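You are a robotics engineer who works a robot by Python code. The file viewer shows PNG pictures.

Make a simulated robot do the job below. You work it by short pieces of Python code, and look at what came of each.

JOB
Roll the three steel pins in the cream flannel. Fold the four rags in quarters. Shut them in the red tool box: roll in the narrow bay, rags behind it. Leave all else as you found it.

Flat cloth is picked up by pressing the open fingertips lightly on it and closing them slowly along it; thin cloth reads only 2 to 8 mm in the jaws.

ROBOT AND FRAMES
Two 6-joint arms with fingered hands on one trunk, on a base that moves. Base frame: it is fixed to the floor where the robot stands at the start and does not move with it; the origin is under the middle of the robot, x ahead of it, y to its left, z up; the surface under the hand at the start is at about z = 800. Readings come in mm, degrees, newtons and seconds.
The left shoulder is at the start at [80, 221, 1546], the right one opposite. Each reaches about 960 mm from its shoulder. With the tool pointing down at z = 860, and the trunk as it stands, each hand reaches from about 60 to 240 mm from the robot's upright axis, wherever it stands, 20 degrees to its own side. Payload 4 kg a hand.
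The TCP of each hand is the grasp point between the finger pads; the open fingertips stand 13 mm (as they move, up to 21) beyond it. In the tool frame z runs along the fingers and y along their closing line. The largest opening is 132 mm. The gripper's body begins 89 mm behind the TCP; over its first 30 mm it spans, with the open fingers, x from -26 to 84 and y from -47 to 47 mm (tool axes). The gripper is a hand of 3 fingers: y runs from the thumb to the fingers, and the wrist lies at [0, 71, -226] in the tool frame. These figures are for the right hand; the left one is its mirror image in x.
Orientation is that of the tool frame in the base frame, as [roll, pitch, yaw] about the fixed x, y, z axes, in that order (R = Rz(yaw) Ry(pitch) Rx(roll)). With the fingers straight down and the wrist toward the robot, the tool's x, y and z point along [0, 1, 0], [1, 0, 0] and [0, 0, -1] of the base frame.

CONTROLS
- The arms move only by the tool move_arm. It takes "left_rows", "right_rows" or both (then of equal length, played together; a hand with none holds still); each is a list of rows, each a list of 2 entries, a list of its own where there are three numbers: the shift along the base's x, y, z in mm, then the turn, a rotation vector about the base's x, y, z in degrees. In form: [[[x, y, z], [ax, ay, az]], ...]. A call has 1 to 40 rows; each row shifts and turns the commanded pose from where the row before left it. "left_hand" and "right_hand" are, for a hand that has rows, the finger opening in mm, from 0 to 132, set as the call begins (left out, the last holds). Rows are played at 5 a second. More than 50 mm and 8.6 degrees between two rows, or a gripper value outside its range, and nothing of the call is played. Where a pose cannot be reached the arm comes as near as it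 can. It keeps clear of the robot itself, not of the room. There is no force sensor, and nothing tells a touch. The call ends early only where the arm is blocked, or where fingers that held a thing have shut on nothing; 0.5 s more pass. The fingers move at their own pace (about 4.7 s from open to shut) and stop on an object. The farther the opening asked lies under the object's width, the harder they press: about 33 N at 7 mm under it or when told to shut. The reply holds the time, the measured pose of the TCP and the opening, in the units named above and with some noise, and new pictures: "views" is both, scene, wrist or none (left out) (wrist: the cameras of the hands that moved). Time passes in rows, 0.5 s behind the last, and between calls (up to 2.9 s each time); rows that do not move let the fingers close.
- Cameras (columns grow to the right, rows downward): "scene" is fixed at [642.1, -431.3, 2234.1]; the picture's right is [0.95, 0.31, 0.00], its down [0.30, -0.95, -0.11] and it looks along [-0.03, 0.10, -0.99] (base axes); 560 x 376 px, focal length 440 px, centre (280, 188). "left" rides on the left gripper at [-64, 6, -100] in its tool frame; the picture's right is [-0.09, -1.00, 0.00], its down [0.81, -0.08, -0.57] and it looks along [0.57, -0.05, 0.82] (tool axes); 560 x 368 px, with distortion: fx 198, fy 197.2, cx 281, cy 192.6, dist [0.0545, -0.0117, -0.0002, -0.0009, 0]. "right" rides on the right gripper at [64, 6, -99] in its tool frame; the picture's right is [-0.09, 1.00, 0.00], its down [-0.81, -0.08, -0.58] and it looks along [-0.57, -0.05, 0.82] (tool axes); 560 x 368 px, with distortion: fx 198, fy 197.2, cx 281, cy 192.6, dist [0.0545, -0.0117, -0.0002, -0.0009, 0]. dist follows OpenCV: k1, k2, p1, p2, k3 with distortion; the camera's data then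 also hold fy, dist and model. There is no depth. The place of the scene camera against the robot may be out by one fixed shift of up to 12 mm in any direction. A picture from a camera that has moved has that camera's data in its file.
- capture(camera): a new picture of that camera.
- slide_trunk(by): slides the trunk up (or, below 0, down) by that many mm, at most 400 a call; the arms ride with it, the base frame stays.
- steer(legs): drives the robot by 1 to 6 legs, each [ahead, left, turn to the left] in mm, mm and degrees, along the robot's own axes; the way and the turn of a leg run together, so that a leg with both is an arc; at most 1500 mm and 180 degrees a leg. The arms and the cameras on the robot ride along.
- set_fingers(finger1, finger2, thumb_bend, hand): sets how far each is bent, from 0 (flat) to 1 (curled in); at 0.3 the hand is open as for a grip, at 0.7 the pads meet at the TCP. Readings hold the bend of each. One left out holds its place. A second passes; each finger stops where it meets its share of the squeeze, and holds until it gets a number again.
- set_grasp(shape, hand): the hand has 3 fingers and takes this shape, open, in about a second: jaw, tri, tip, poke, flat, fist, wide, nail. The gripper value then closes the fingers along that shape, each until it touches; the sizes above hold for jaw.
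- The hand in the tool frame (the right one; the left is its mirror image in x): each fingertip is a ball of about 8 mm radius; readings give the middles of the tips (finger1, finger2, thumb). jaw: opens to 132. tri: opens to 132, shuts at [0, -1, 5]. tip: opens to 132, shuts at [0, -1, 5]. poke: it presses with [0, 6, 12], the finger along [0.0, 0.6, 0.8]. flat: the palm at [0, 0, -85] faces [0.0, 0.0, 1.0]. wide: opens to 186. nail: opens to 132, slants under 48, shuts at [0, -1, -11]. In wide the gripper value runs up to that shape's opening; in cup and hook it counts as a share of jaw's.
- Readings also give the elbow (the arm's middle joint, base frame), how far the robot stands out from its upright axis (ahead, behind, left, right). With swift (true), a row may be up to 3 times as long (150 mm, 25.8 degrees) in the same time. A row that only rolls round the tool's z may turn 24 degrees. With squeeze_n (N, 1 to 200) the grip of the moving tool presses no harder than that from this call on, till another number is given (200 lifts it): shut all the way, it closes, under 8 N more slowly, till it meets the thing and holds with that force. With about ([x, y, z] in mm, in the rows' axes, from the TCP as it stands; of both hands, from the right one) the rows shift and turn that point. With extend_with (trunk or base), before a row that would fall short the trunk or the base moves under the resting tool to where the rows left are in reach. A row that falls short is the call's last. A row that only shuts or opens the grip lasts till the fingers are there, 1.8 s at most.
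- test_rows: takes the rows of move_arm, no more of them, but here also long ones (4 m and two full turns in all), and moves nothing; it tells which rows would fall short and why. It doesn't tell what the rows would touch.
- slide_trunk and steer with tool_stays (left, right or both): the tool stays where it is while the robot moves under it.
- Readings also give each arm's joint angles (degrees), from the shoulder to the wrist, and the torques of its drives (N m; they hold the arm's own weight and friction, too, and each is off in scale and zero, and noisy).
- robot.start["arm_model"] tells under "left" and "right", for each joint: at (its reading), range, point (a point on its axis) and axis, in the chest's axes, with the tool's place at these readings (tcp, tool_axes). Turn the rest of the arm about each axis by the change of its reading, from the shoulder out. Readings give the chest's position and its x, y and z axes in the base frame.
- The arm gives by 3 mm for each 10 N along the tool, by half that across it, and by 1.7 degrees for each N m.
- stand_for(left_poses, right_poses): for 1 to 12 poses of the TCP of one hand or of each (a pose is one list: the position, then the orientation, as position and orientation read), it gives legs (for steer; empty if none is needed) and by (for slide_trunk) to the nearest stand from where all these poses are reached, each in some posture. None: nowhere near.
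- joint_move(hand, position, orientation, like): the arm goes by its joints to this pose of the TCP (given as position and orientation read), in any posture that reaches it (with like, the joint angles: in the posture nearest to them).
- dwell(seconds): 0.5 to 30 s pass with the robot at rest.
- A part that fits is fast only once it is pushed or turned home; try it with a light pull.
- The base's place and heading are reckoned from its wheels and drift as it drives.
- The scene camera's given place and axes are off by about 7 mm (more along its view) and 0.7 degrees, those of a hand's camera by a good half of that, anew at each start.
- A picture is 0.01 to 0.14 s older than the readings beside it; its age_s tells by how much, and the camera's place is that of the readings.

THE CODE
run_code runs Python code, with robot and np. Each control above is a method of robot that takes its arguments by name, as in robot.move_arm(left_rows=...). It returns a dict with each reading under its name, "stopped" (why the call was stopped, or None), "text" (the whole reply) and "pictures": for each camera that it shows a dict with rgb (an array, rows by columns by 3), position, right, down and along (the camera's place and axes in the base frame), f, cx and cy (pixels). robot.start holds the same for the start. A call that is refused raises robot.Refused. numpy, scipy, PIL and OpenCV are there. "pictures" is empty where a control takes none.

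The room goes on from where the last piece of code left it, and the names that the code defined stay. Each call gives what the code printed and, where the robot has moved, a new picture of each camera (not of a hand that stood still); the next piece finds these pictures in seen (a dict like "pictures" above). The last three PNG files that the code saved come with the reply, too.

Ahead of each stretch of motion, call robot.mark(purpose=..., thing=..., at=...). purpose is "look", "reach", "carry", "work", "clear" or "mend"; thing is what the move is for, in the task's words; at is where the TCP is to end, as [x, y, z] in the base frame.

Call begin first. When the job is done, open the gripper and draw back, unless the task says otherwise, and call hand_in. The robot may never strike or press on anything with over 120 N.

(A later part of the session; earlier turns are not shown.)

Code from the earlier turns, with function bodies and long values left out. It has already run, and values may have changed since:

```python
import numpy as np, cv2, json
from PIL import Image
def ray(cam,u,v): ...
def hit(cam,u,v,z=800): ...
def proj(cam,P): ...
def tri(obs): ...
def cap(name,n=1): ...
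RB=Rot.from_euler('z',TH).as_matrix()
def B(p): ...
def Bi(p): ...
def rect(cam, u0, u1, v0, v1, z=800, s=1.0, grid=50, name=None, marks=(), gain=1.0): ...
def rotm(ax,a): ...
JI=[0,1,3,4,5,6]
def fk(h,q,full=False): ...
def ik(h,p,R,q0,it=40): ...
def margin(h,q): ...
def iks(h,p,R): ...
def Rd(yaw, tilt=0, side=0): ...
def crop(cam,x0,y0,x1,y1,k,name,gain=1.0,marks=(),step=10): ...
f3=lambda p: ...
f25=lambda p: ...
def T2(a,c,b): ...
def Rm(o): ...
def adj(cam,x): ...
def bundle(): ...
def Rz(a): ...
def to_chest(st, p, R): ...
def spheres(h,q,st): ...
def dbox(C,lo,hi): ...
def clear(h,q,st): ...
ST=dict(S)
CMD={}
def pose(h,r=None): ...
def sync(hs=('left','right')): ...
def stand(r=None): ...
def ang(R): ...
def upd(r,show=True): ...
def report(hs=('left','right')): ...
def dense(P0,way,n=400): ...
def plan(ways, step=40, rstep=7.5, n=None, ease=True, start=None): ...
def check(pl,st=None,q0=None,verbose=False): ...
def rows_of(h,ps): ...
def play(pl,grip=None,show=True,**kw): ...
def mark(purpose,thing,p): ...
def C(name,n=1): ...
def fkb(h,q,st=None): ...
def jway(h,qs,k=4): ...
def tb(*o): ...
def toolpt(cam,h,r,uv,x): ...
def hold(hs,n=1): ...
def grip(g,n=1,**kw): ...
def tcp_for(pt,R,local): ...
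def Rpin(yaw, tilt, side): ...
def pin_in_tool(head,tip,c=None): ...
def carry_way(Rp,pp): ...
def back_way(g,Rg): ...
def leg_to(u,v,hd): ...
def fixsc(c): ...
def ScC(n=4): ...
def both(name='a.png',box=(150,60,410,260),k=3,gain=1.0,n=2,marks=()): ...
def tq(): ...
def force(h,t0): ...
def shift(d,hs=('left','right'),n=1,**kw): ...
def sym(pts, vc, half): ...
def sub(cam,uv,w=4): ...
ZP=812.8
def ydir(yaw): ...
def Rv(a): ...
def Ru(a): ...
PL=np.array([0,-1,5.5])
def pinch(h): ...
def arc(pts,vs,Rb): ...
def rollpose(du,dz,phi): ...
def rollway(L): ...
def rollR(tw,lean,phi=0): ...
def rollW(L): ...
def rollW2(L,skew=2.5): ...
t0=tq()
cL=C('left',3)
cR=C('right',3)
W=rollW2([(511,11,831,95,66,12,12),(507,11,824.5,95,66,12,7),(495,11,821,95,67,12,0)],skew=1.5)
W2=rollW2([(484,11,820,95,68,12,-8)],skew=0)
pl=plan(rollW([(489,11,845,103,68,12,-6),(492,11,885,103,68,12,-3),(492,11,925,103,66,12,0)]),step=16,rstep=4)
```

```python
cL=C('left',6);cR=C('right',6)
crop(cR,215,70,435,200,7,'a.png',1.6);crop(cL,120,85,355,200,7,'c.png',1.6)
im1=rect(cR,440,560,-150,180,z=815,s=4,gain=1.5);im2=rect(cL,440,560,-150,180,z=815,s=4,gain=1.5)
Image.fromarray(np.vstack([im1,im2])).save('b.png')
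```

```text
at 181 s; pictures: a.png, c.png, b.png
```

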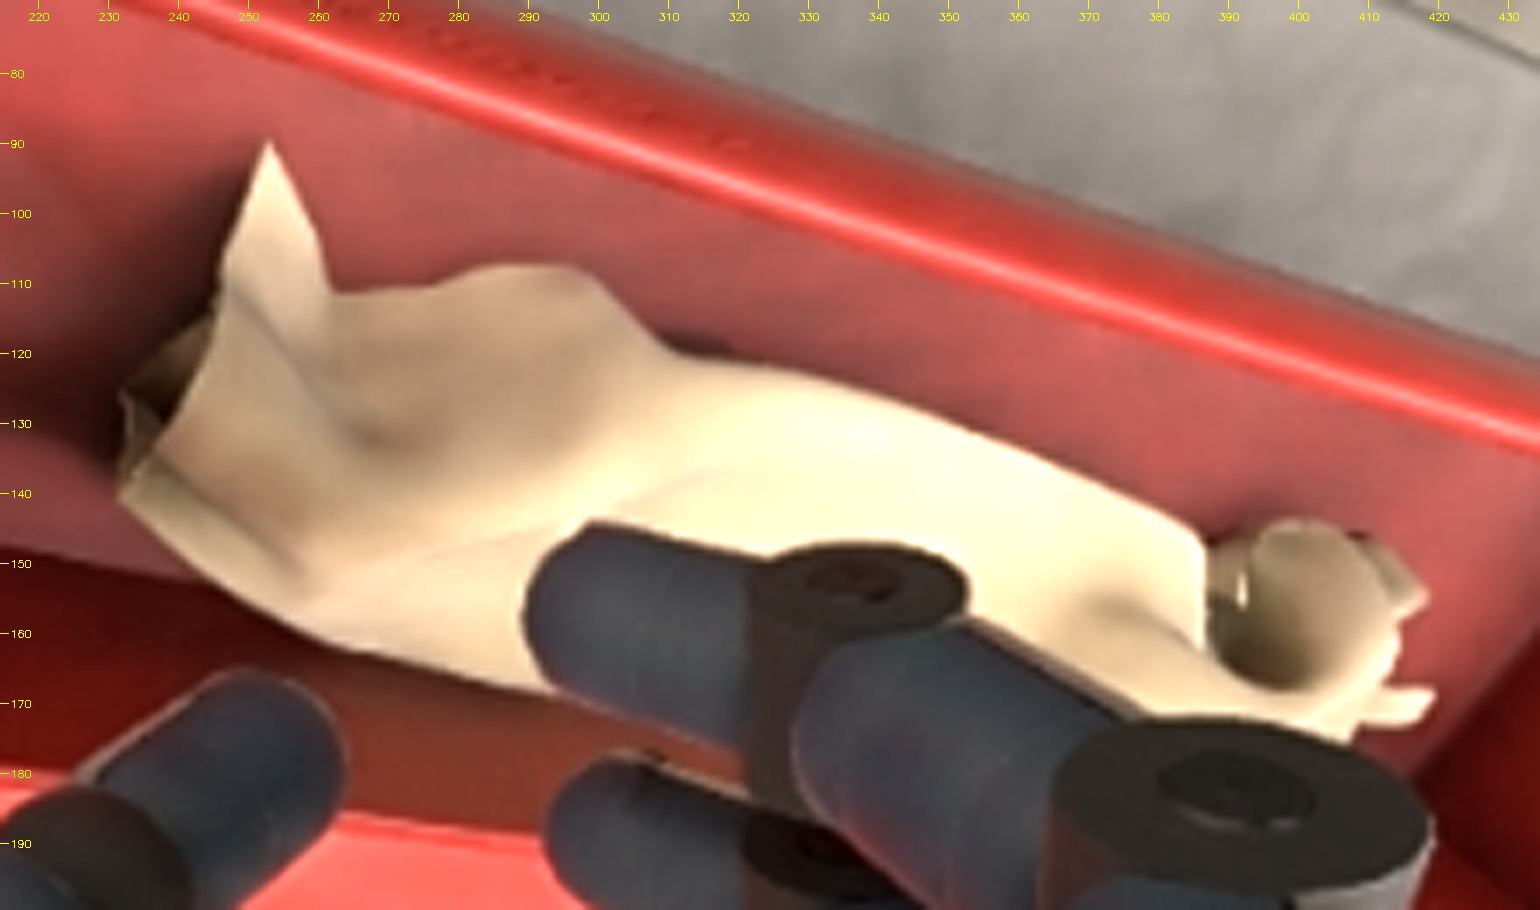

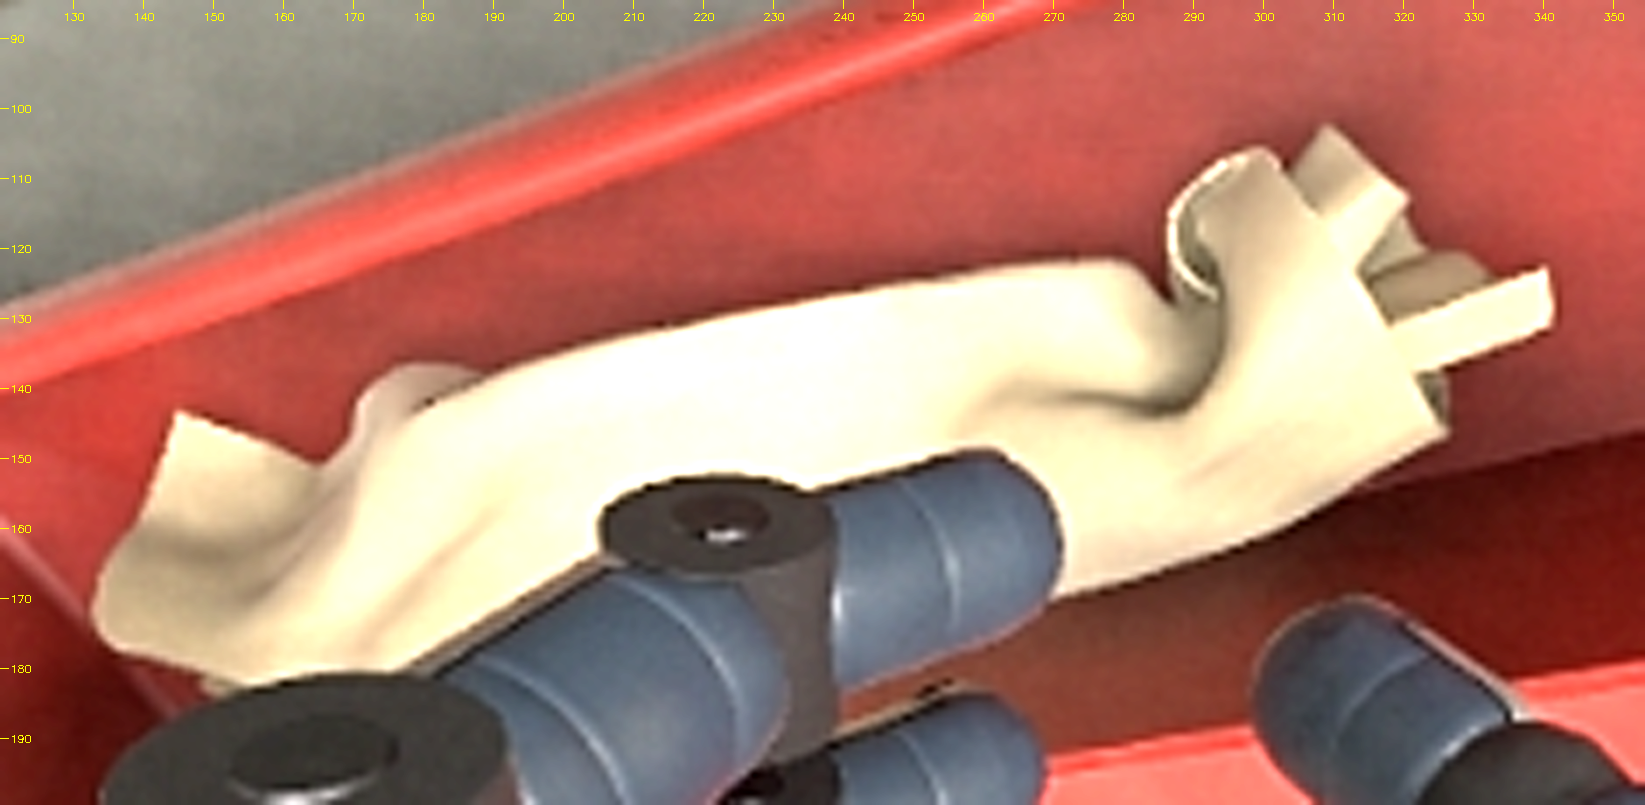

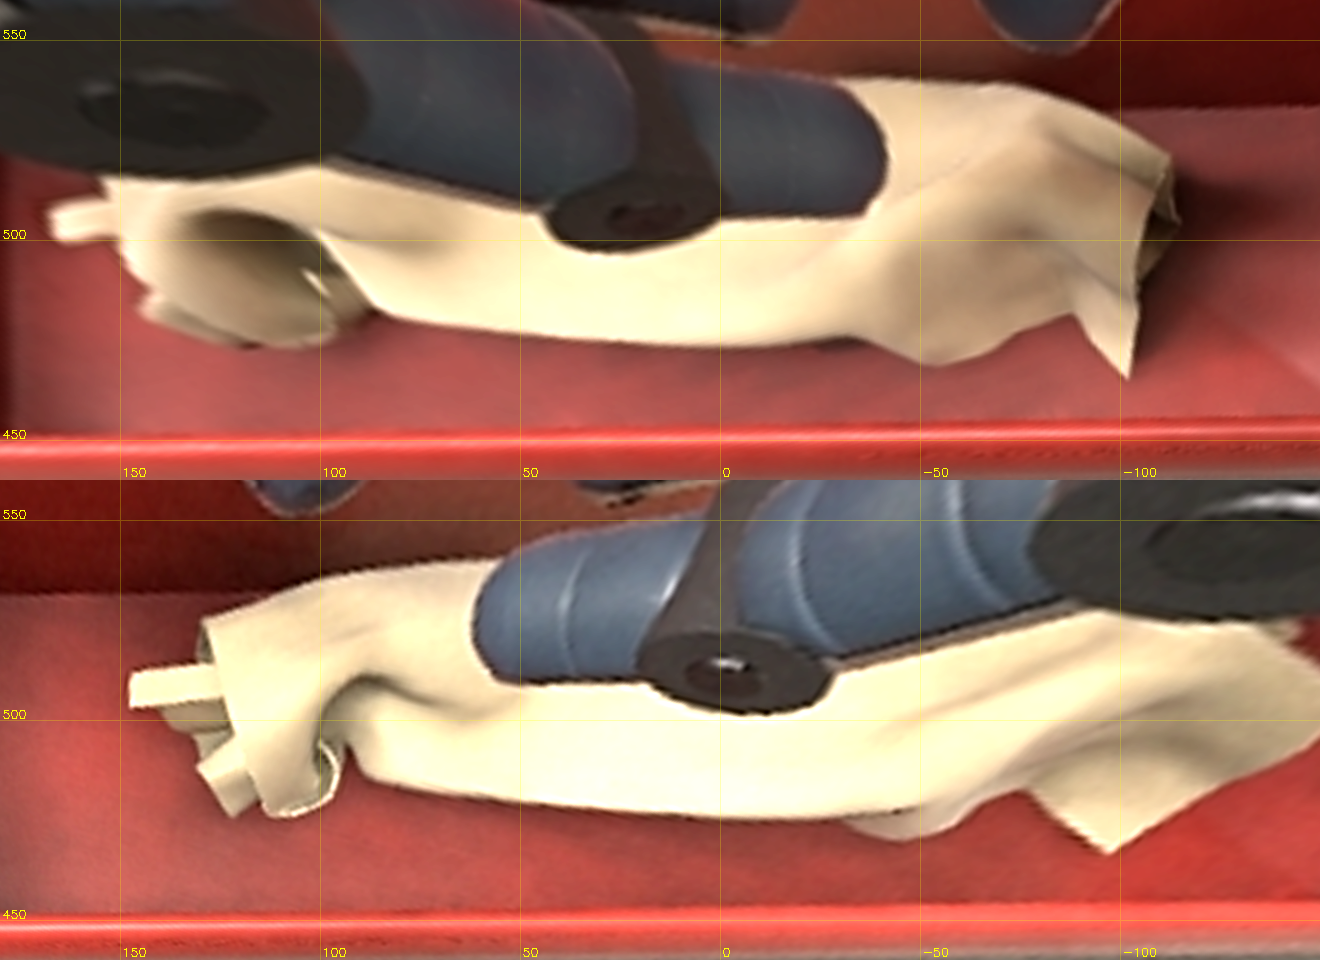

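```python
def quad(cam,guess,z=801):
    out=[]
    for g in guess:
        uv=proj(cam,B([g[0],g[1],z]))[0];out.append(Bi(hit(cam,*sub(cam,tuple(uv),3),z))[:2])
    return np.array(out)
sc=ScC(8)
rect(sc,380,1050,560,960,z=801,s=1.6,name='b.png')
print(Bi(hit(sc,545,10,800)))
st=(11,750,0,1515)
for h,p,R in [('right',(555,632,813),Rd(176)),('left',(555,865,813),Rd(-176)),('right',(690,632,975),Rd(176,5)),('left',(690,865,975),Rd(-176,5)),('right',(560,632,825),Rd(176,40)),
  ('right',(630,750,815),Rd(90)),('right',(630,700,960),Rd(95)),('right',(600,600,1050),Rd(100)),('right',(862,632,813),Rd(176))]:
    q,e=ik(h,*to_chest(st,p,R),[-20,15,0,90,-30,-70,-130]);print(h,p,ang(R),q[JI].round(),round(e))
for v0 in (438,380,320):
  st=(11,v0,0,1515)
  for p,R in [((626,170,1050),Rd(90)),((626,177,950),Rd(90)),((626,37,822),Rd(90,-35)),((626,-150,950),Rd(90)),((626,-15,822),Rd(90,35))]:
    q,e=ik('right',*to_chest(st,p,R),[20,15,0,90,-30,-70,-120]);print(v0,p,ang(R),q[JI].round(),round(e))
```

```text
[ 646.1 1252.3  800. ]
right (555, 632, 813) [176.   0.   0.] [ -16.    7.   71.  -19.  -41. -150.] 0
left (555, 865, 813) [-176.    0.    0.] [ -15.    7.   71.  -19.  -41. -150.] 0
right (690, 632, 975) [176.   5.   0.] [ -12.   22.   76.  -14.  -55. -160.] 0
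left (690, 865, 975) [-176.    5.    0.] [ -12.   22.   76.  -14.  -55. -160.] 0
right (560, 632, 825) [176.  40.   0.] [ -24.   -5.   69. -117.  -31.  -54.] 0
right (630, 750, 815) [90.  0.  0.] [-29.  51.   2. -33. -77. -47.] 65
right (630, 700, 960) [95.  0.  0.] [ -25.   34.   55.  -38. -102.  -74.] 0
right (600, 600, 1050) [100.   0.   0.] [ -16.   23.   88.  -43. -110. -100.] 0
right (862, 632, 813) [176.   0.   0.] [  -9.   40.   33.   -4.  -34. -169.] 139
438 (626, 170, 1050) [90.  0.  0.] [  -3.   26.   83.  -42. -107. -101.] 0
438 (626, 177, 950) [90.  0.  0.] [ -3.  25.  69. -40. -95. -90.] 0
438 (626, 37, 822) [ 90. -35.   0.] [  25.   36.   33.   -4.  -66. -114.] 35
438 (626, -150, 950) [90.  0.  0.] [  29.   41.   41.  -38.  -66. -108.] 0
438 (626, -15, 822) [90. 35.  0.] [  5.  43.   2. -82. -75. -47.] 52
380 (626, 170, 1050) [90.  0.  0.] [  -9.   27.   82.  -42. -110.  -96.] 0
380 (626, 177, 950) [90.  0.  0.] [-10.  26.  67. -40. -98. -85.] 0
380 (626, 37, 822) [ 90. -35.   0.] [  20.   56.    2.   -7.  -42. -105.] 16
380 (626, -150, 950) [90.  0.  0.] [  24.   35.   53.  -38.  -73. -107.] 0
380 (626, -15, 822) [90. 35.  0.] [ -2.  43.   2. -77. -80. -46.] 52
320 (626, 170, 1050) [90.  0.  0.] [ -15.   29.   79.  -42. -113.  -90.] 0
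320 (626, 177, 950) [90.  0.  0.] [ -16.   28.   63.  -39. -101.  -79.] 0
320 (626, 37, 822) [ 90. -35.   0.] [  14.   43.   15.   -6.  -56. -101.] 3
320 (626, -150, 950) [90.  0.  0.] [  18.   30.   60.  -38.  -79. -105.] 0
320 (626, -15, 822) [90. 35.  0.] [ -8.  43.   2. -72. -84. -45.] 57
at 181 s; pictures: b.png
```

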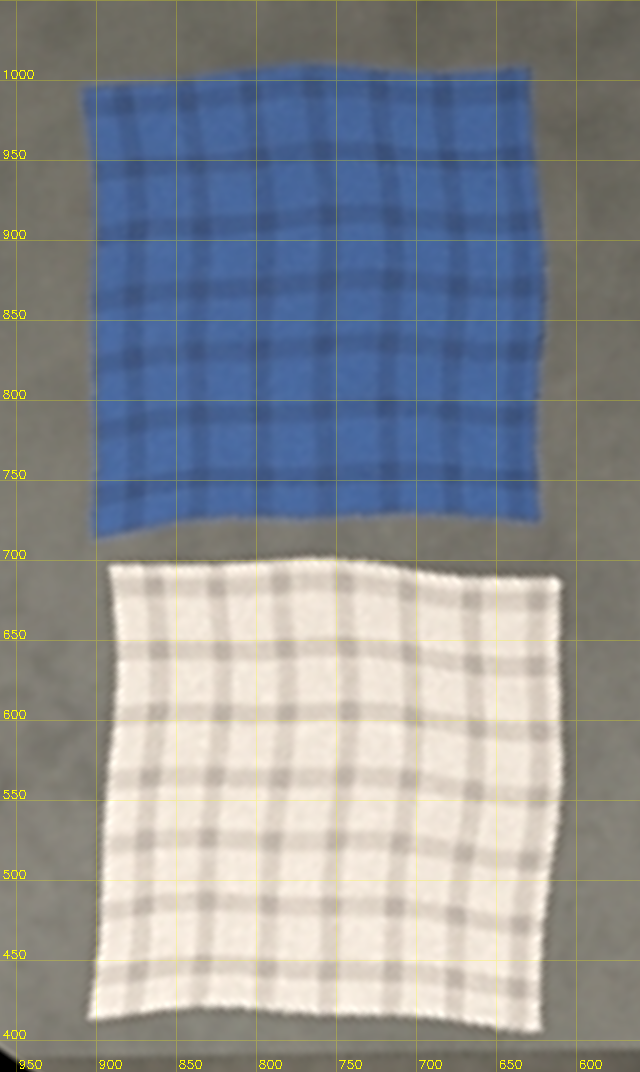

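```python
mark('reach','white rag, middle line',(548,628,813))
pl=plan({'right':[((548,94,930),Rd(176,-1,0))],'left':[((555,341,930),Rd(-176,-1,0))]},step=40);check(pl)
r=play(pl,grip={'left':28,'right':28},show=False)
r=upd(robot.steer(legs=[leg_to(11,752,0)[0]]),False)
r=upd(robot.slide_trunk(by=-80),False);sync();report()
cL=C('left',3);cR=C('right',3);sc=ScC(4)
rect(cR,380,760,570,930,z=801,s=2,name='a.png');rect(cL,380,760,570,930,z=801,s=2,name='b.png',gain=.8);rect(sc,380,760,570,930,z=801,s=2,name='c.png');
```

```text
check right 10 rows margin 13 clear 27 err 0.0 jump 5 end [ -14.    3.   96.  -13.  -62. -159.]
check left 10 rows margin 13 clear 27 err 0.0 jump 11 end [ -15.    4.   94.  -13.  -61. -159.]
L p [556.3 874.2 851.3] d [0. 0. 0.] ypr [-177.    -1.1   -0.1] w 27.6 q [ -15    4   95  -13  -62 -159]
R p [543.8 627.3 851. ] d [0. 0. 0.] ypr [174.9  -1.    0.1] w 29.4 q [ -14    3   96  -13  -62 -159]
t 188.6 stand [  11.4  761.    -0.9 1435. ]
at 189 s; pictures: scene, right, left, a.png, b.png, c.png
```

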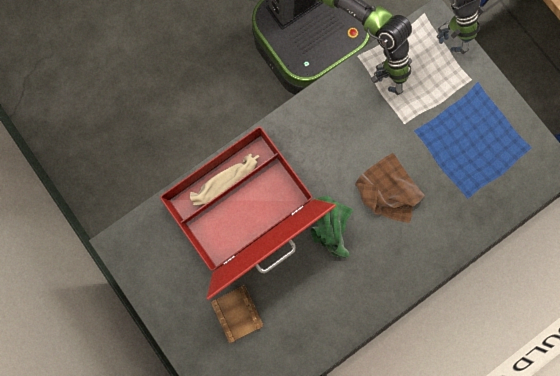

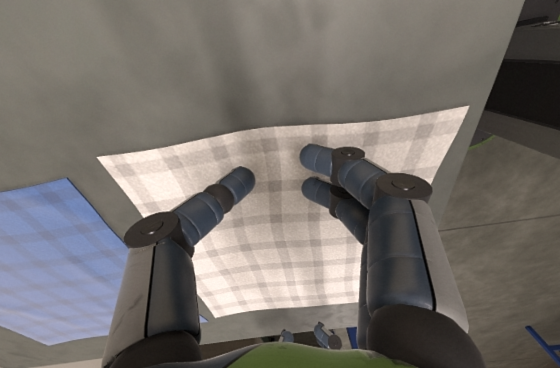

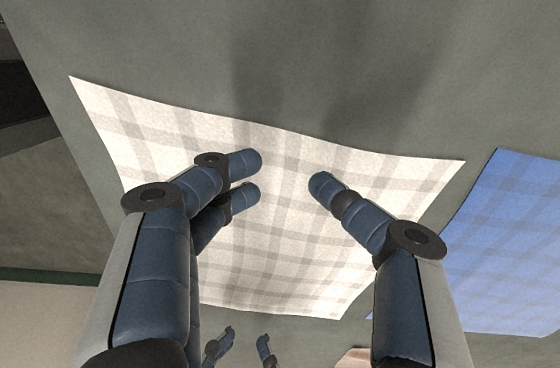

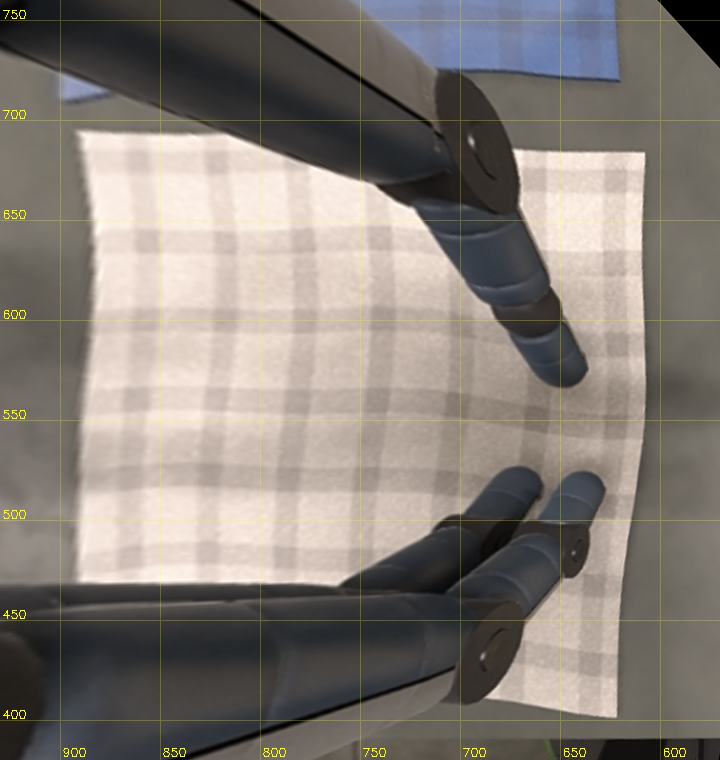

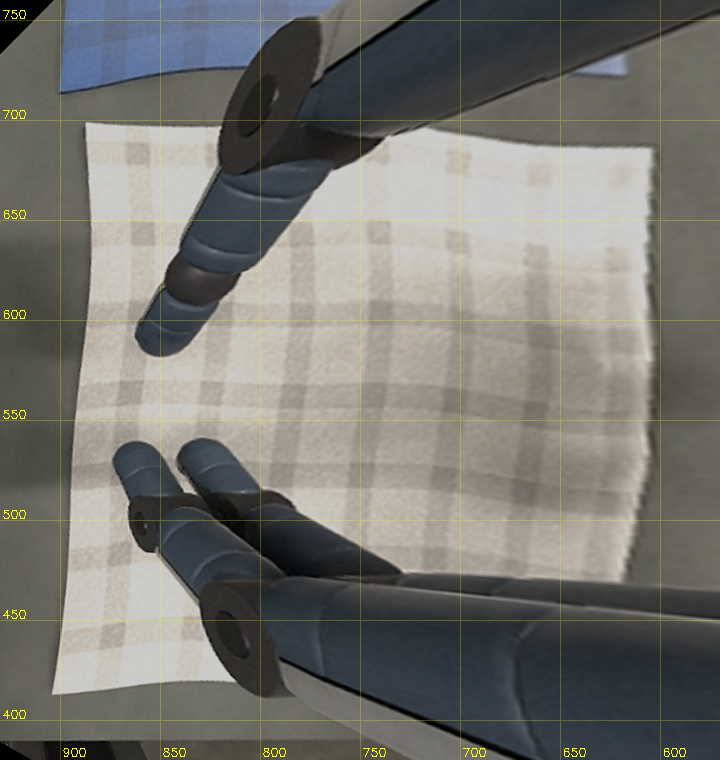

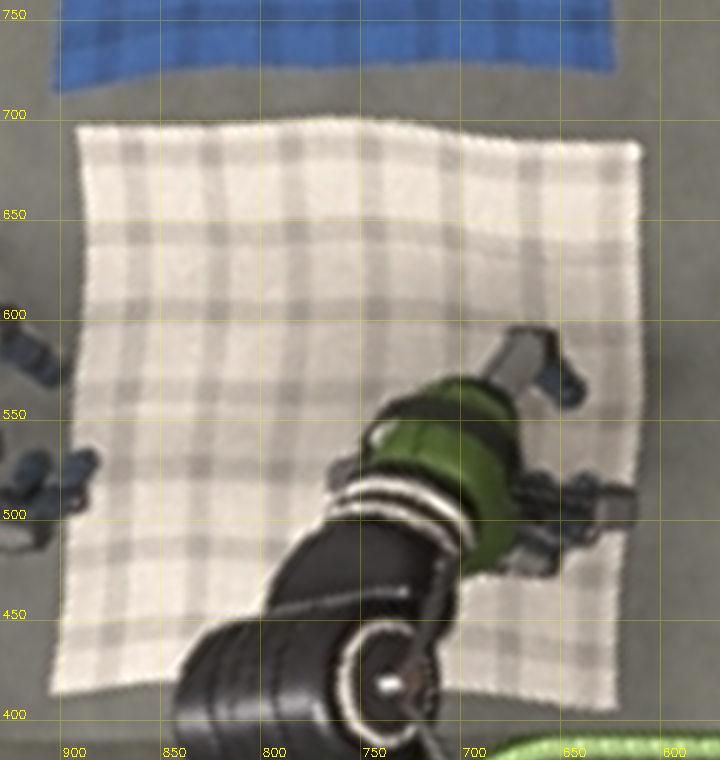

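```python
DR=np.array([1.2,0.8,0.0])
def press(G,RG,opening=None,zp=ZP,step=20,via=None):
    W={h:(via[h] if via else [])+[(np.r_[G[h][:2],zp+6],RG[h])] for h in G}
    pl=plan(W,step=step)
    pl={h:pl[h]+[(np.r_[G[h][:2],zp+2],RG[h]),(np.r_[G[h][:2],zp],RG[h])] for h in G}
    check(pl)
    return play(pl,grip={h:opening for h in G} if opening else None)
G={'right':(543,627),'left':(556.5,873)};RG={'right':Rd(175,-1.3),'left':Rd(-179,-1.3)}
r=press(G,RG)
r=play(hold(('left','right'),4),grip={'left':0,'right':0},squeeze_n=20)
both(box=(150,90,410,330),k=3,gain=.85)
rect(ScC(4),380,760,570,930,z=801,s=2,name='c.png',gain=.9);
```

```text
check right 6 rows margin 14 clear 337 err 0.0 jump 2 end [ -15.    3.   89.  -14.  -56. -157.]
check left 6 rows margin 11 clear 619 err 0.0 jump 2 end [ -14.    4.   88.  -12.  -55. -160.]
R p [544.  627.2 815.2] d [1.  0.2 2.4] ypr [174.9  -0.9   0. ] w 28.3 q [ -14    3   90  -14  -56 -158]
L p [557. 873. 815.] d [ 0.5 -0.   2.2] ypr [-178.9   -1.    -0.1] w 28.0 q [ -15    5   88  -13  -55 -160]
t 190.4 stand [  11.4  761.    -0.9 1435.5]
L p [557.2 872.4 814.8] d [ 0.7 -0.6  2. ] ypr [-178.9   -1.1   -0.1] w 0.0 q [ -15    5   88  -13  -56 -160]
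R p [544.  628.  815.1] d [1.  1.  2.3] ypr [175.   -1.1  -0.2] w 0.0 q [ -14    3   90  -14  -56 -158]
t 193.2 stand [  11.4  761.    -0.9 1435.3]
at 193 s; pictures: scene, right, left, a.png, c.png
```

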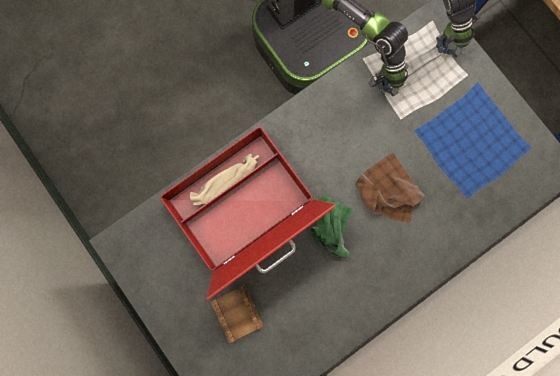

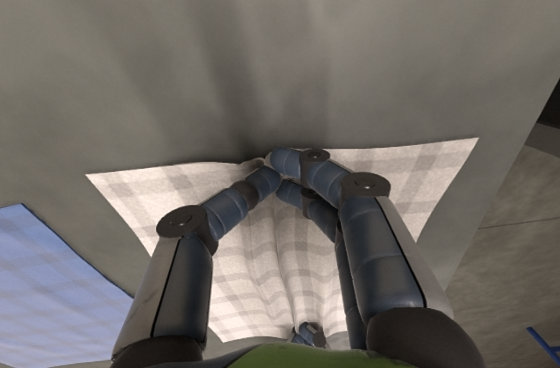

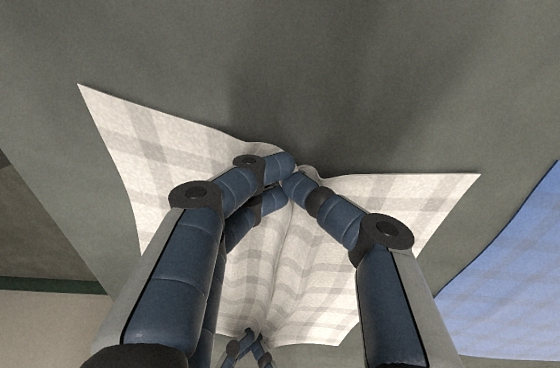

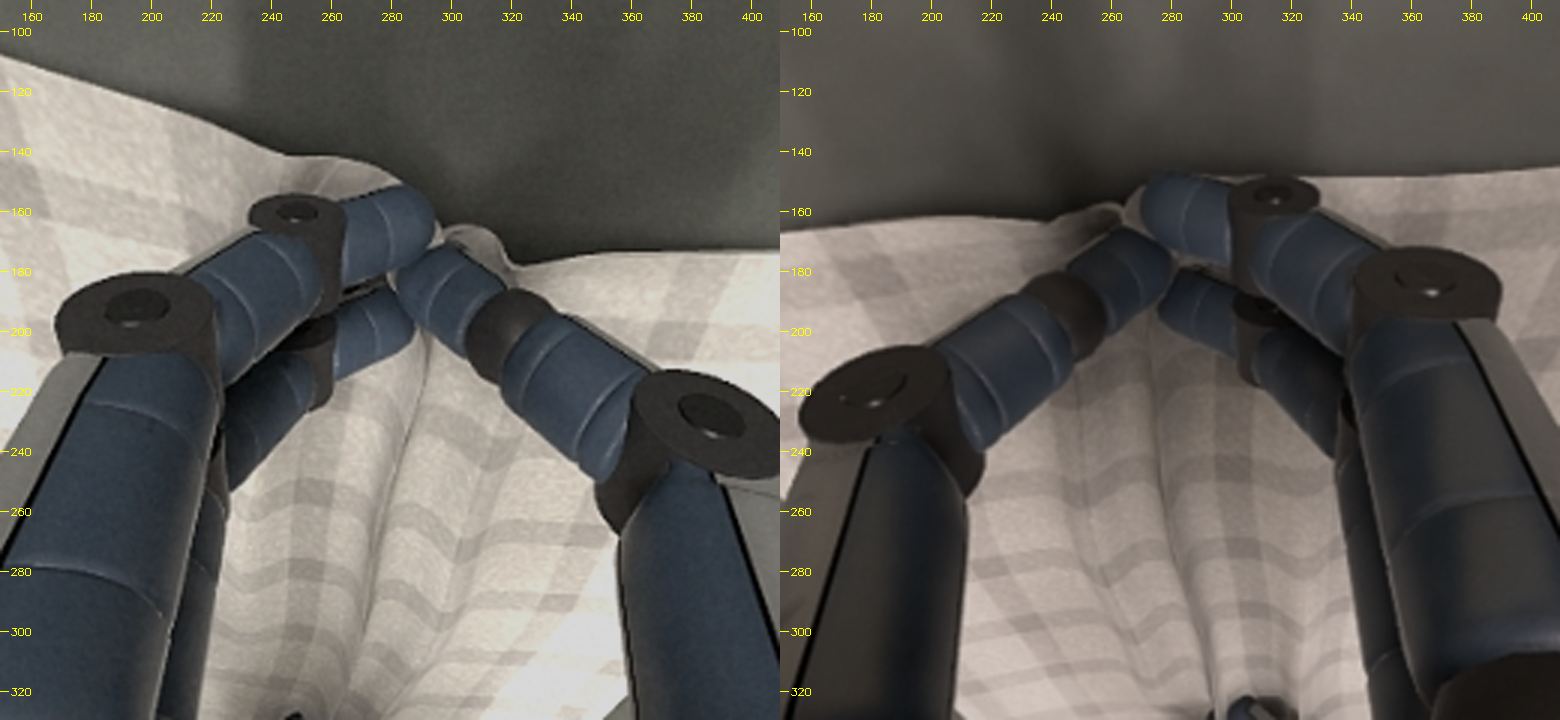

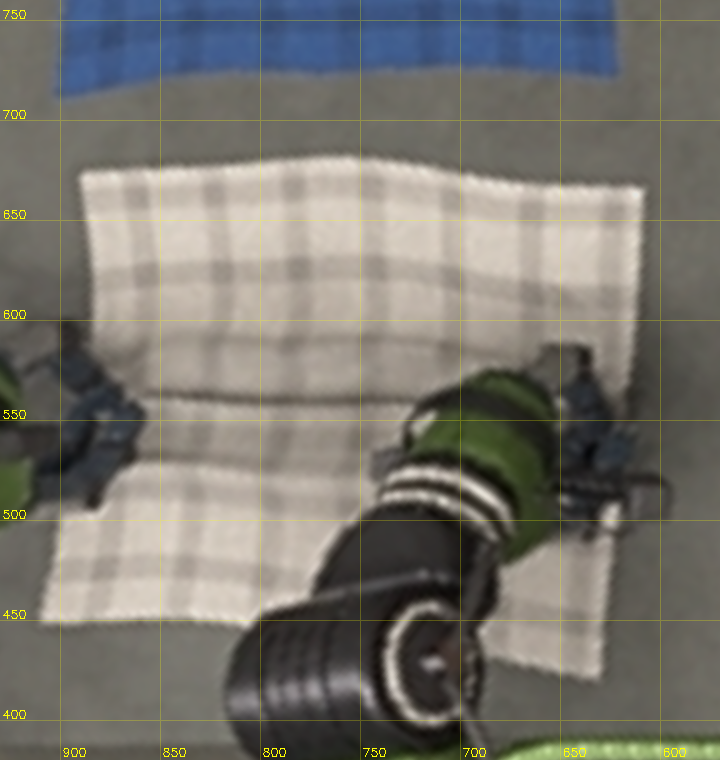

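```python
def two(L,yaw=175):
    # rows: u, vcentre, z, half, phi [,skew]
    W={'right':[],'left':[]}
    for l in L:
        u,v,z,half,phi=l[:5];sk=l[5] if len(l)>5 else 0
        for h,s in (('right',-1),('left',1)):
            R=Rv(phi)@Rd(-s*yaw);W[h].append((tcp_for((u+s*sk,v+s*half,z),R,PL),R))
    return W
mark('work','fold the white rag in half',(560,628,822))
pl=plan(two([(560,750,850,123,0,6),(620,752,925,123.5,3,2),(672,753,968,124,5,0)],176),step=30,rstep=5);check(pl)
r=play(pl)
both(box=(130,60,430,340),k=3,gain=.9)
rect(ScC(4),480,860,570,930,z=900,s=2,name='c.png',gain=.9);
```

```text
check right 9 rows margin 7 clear 338 err 0.0 jump 3 end [ -12.   21.   91.  -11.  -68. -165.]
check left 9 rows margin 8 clear 620 err 0.0 jump 4 end [ -12.   20.   92.  -12.  -69. -164.]
R p [671.  629.3 973. ] d [ 0.5  0.3 -0.4] ypr [176.    4.8  -0.2] w 0.0 q [ -12   21   91  -11  -69 -165]
L p [669.9 876.8 972.9] d [-0.6 -0.2 -0.5] ypr [-176.1    4.9    0.5] w 0.0 q [ -12   20   92  -12  -69 -163]
t 195.5 stand [  11.4  761.    -0.9 1435.3]
at 197 s; pictures: scene, right, left, a.png, c.png
```

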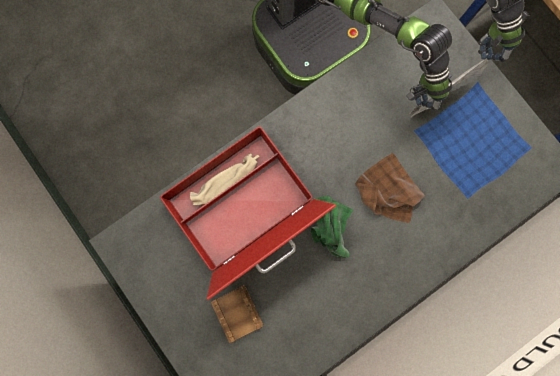

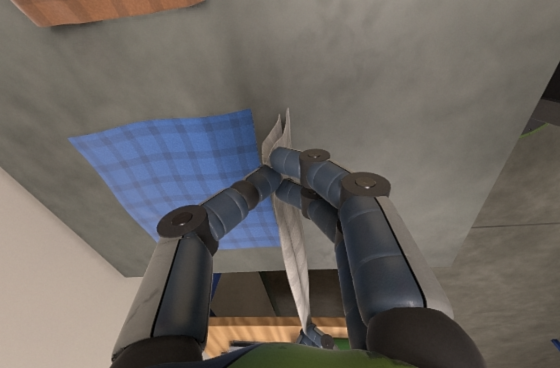

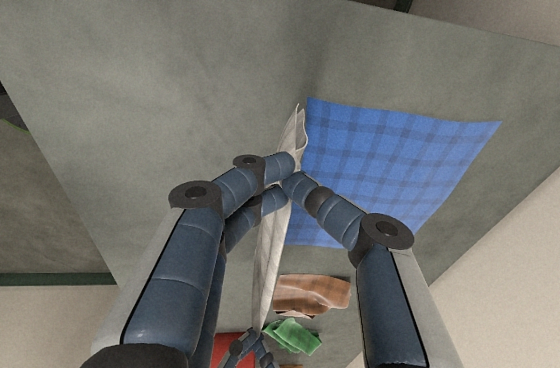

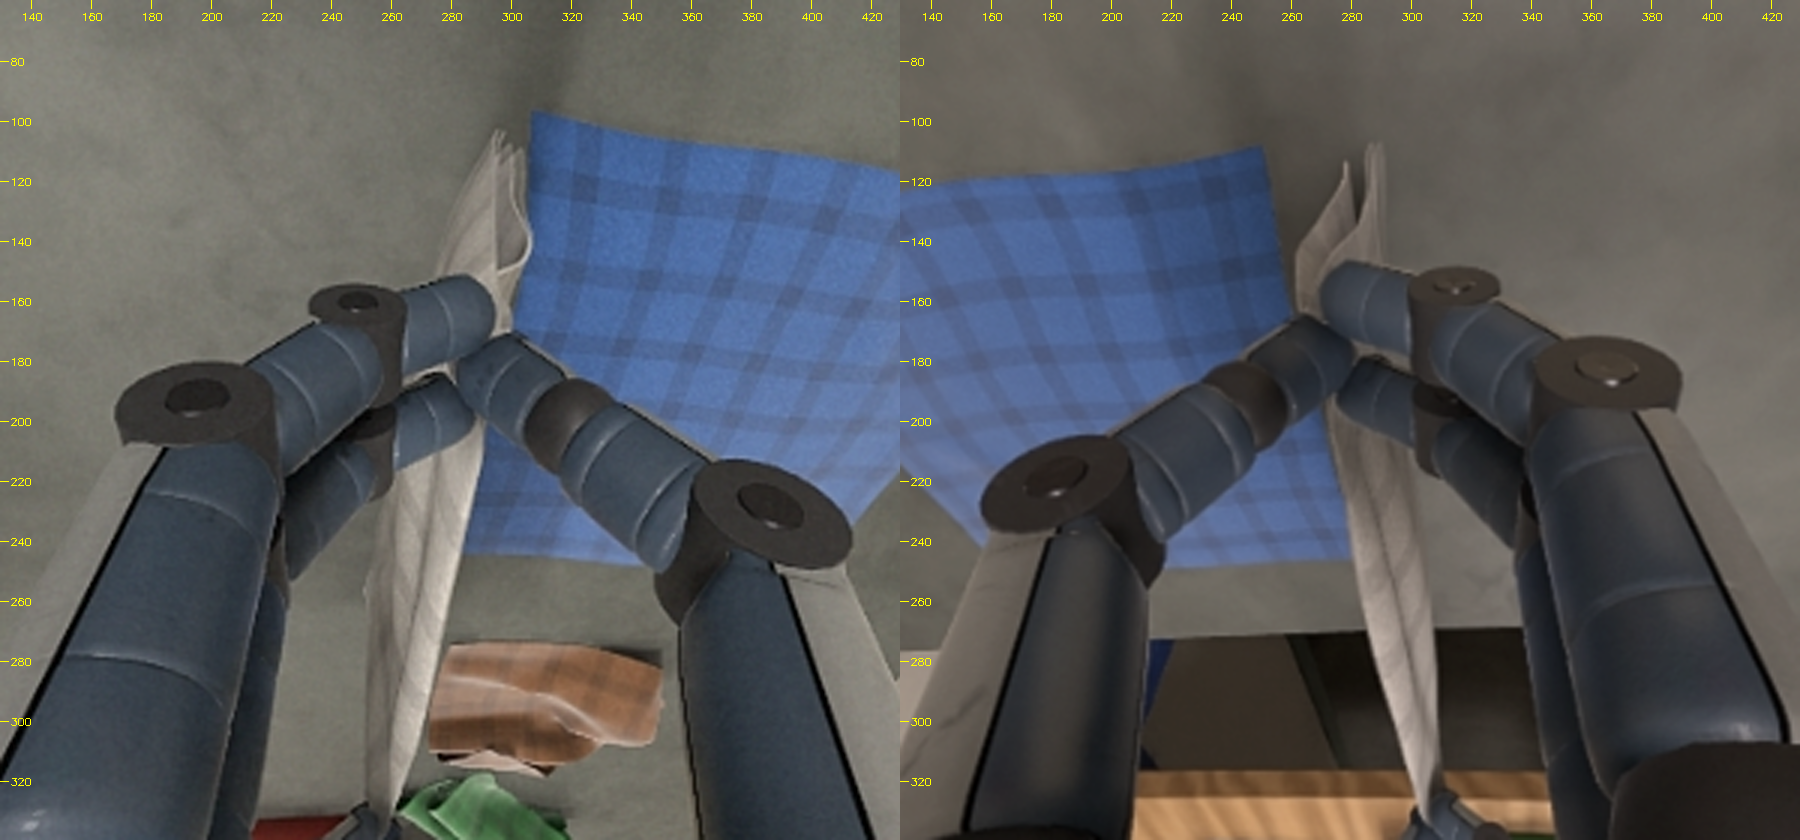

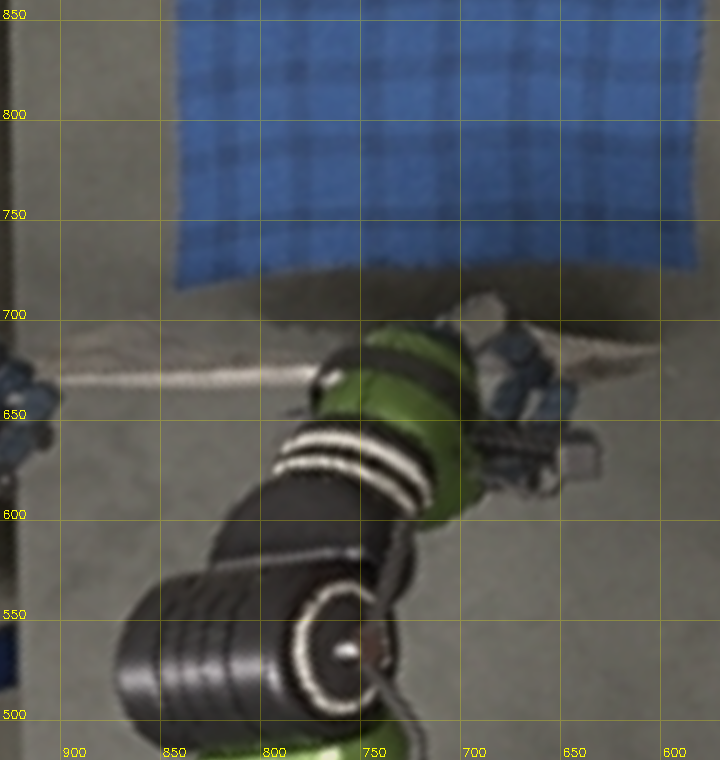

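```python
mark('work','fold the white rag in half',(535,314,822))
r=upd(robot.steer(legs=[leg_to(11,442,0)[0]]),False);sync();report()
vc=(CMD['left'][0][1]+CMD['right'][0][1])/2;print(vc)
pl=plan(two([(668,vc,938,124,8),(635,vc,912,124,14),(596,vc,882,124,22),(560,vc,846,124,33),(536,vc,821,124,40)],176),step=18,rstep=5);check(pl)
r=play(pl)
both(box=(100,60,460,300),k=2,gain=.9)
rect(ScC(4),440,780,260,620,z=803,s=2.5,name='c.png',gain=.9);
```

```text
L p [667.7 577.2 972.4] d [0. 0. 0.] ypr [-174.9    5.     0.6] w 0.0 q [ -12   20   92  -12  -69 -163]
R p [673.2 329.7 973. ] d [0. 0. 0.] ypr [177.2   4.9  -0.1] w 0.0 q [ -12   21   91  -11  -68 -165]
t 199.4 stand [   8.   444.3    0.1 1435.3]
453.4461431378461
check right 14 rows margin 9 clear 39 err 0.0 jump 17 end [-25. -15.  92. -92. -27. -80.]
check left 14 rows margin 8 clear 322 err 0.0 jump 19 end [-21. -16.  93. -94. -23. -79.]
R p [531.5 327.7 824.8] d [-0.2 -1.9  0.2] ypr [177.1  40.   -2.7] w 0.0 q [-23 -15  93 -93 -26 -79]
L p [531.3 574.3 825.4] d [-0.4 -3.   0.8] ypr [-177.1   39.6    2.3] w 0.0 q [-22 -16  93 -92 -24 -81]
t 202.9 stand [   8.1  444.     0.1 1435.3]
at 204 s; pictures: scene, right, left, a.png, c.png
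```

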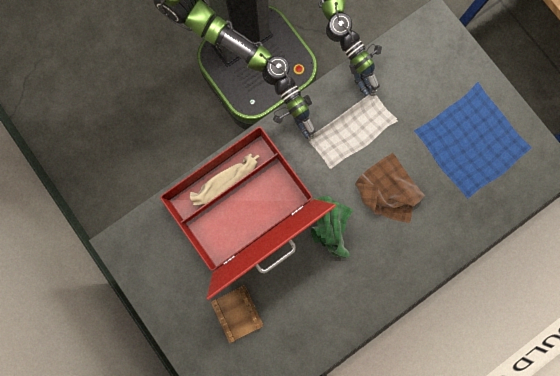

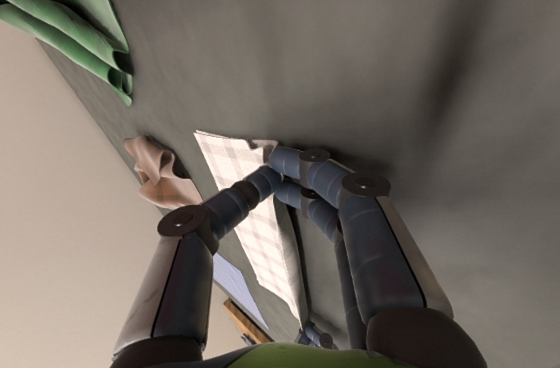

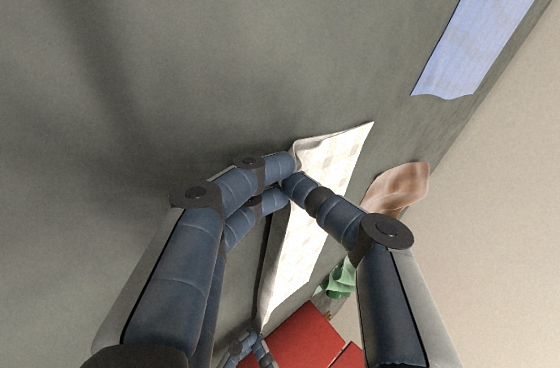

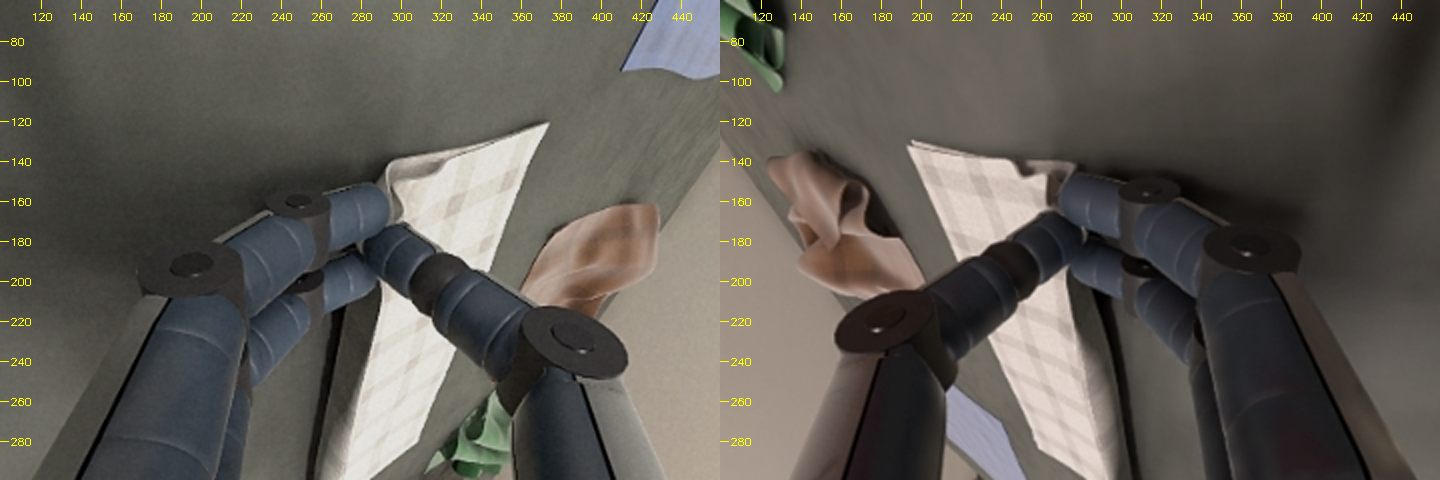

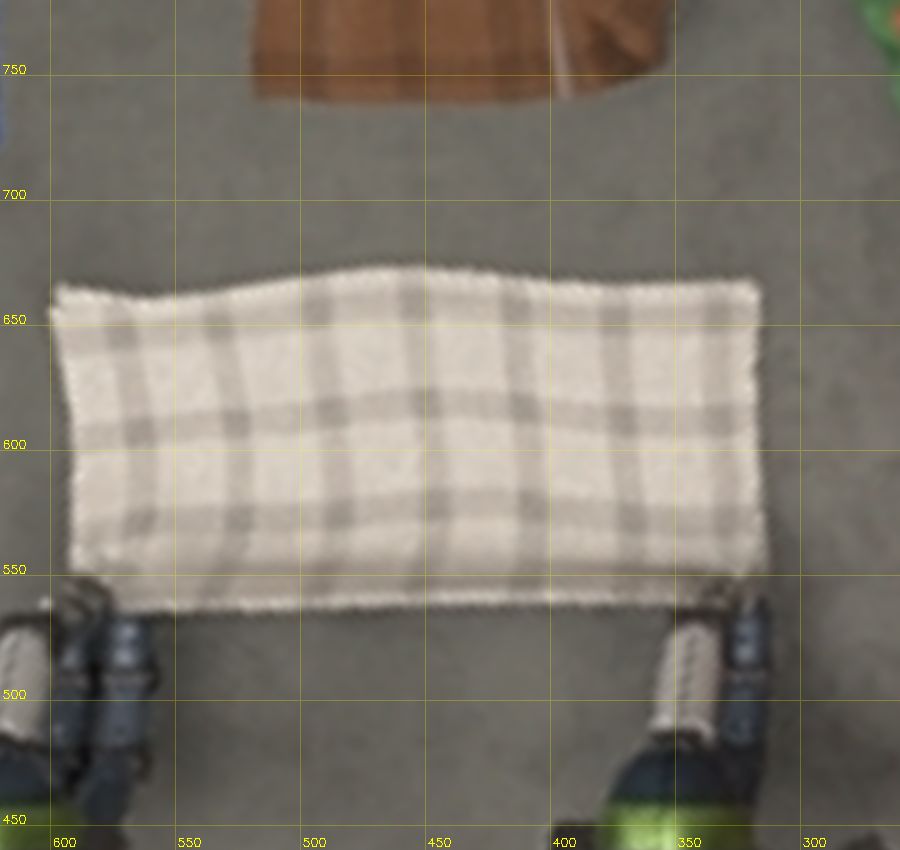

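```python
mark('clear','white rag',(515,328,840))
r=grip({'left':17,'right':17},show=False)
W=two([(518,vc,830,124,38)],176)
W['right']+=[((520,360,865),Rv(22)@Rd(150)),((600,450,850),Rd(92,-1.3))]
W['left']+=[((505,600,865),Rv(25)@Rd(-172)),((520,625,900),Rv(8)@Rd(-165))]
pl=plan(W,step=30);check(pl)
mark('reach','white rag, middle',(603,452,813))
r=play(pl,grip={'left':28,'right':30})
cL=C('left',3);cR=C('right',3);sc=ScC(4)
rect(cR,480,720,270,630,z=803,s=2.5,name='a.png');rect(cL,480,720,270,630,z=803,s=2.5,name='b.png',gain=.8);rect(sc,480,720,270,630,z=803,s=2.5,name='c.png');
```

```text
check right 15 rows margin 14 clear 40 err 0.0 jump 18 end [ -30.   36.   47.  -34. -101.  -63.]
check left 15 rows margin 20 clear 326 err 0.0 jump 19 end [ -10.   -6.  112.  -19.  -61. -152.]
R p [599.9 448.5 849.9] d [-0.1 -1.5 -0.1] ypr [91.9 -1.2 -0.1] w 29.7 q [ -29   34   50  -35 -102  -64]
L p [519.7 623.1 900.3] d [-0.3 -1.9  0.3] ypr [-165.4    8.1    1.9] w 29.0 q [ -11   -6  112  -20  -62 -151]
t 208.8 stand [   8.1  444.1    0.1 1435.3]
at 209 s; pictures: scene, right, left, a.png, b.png, c.png
```

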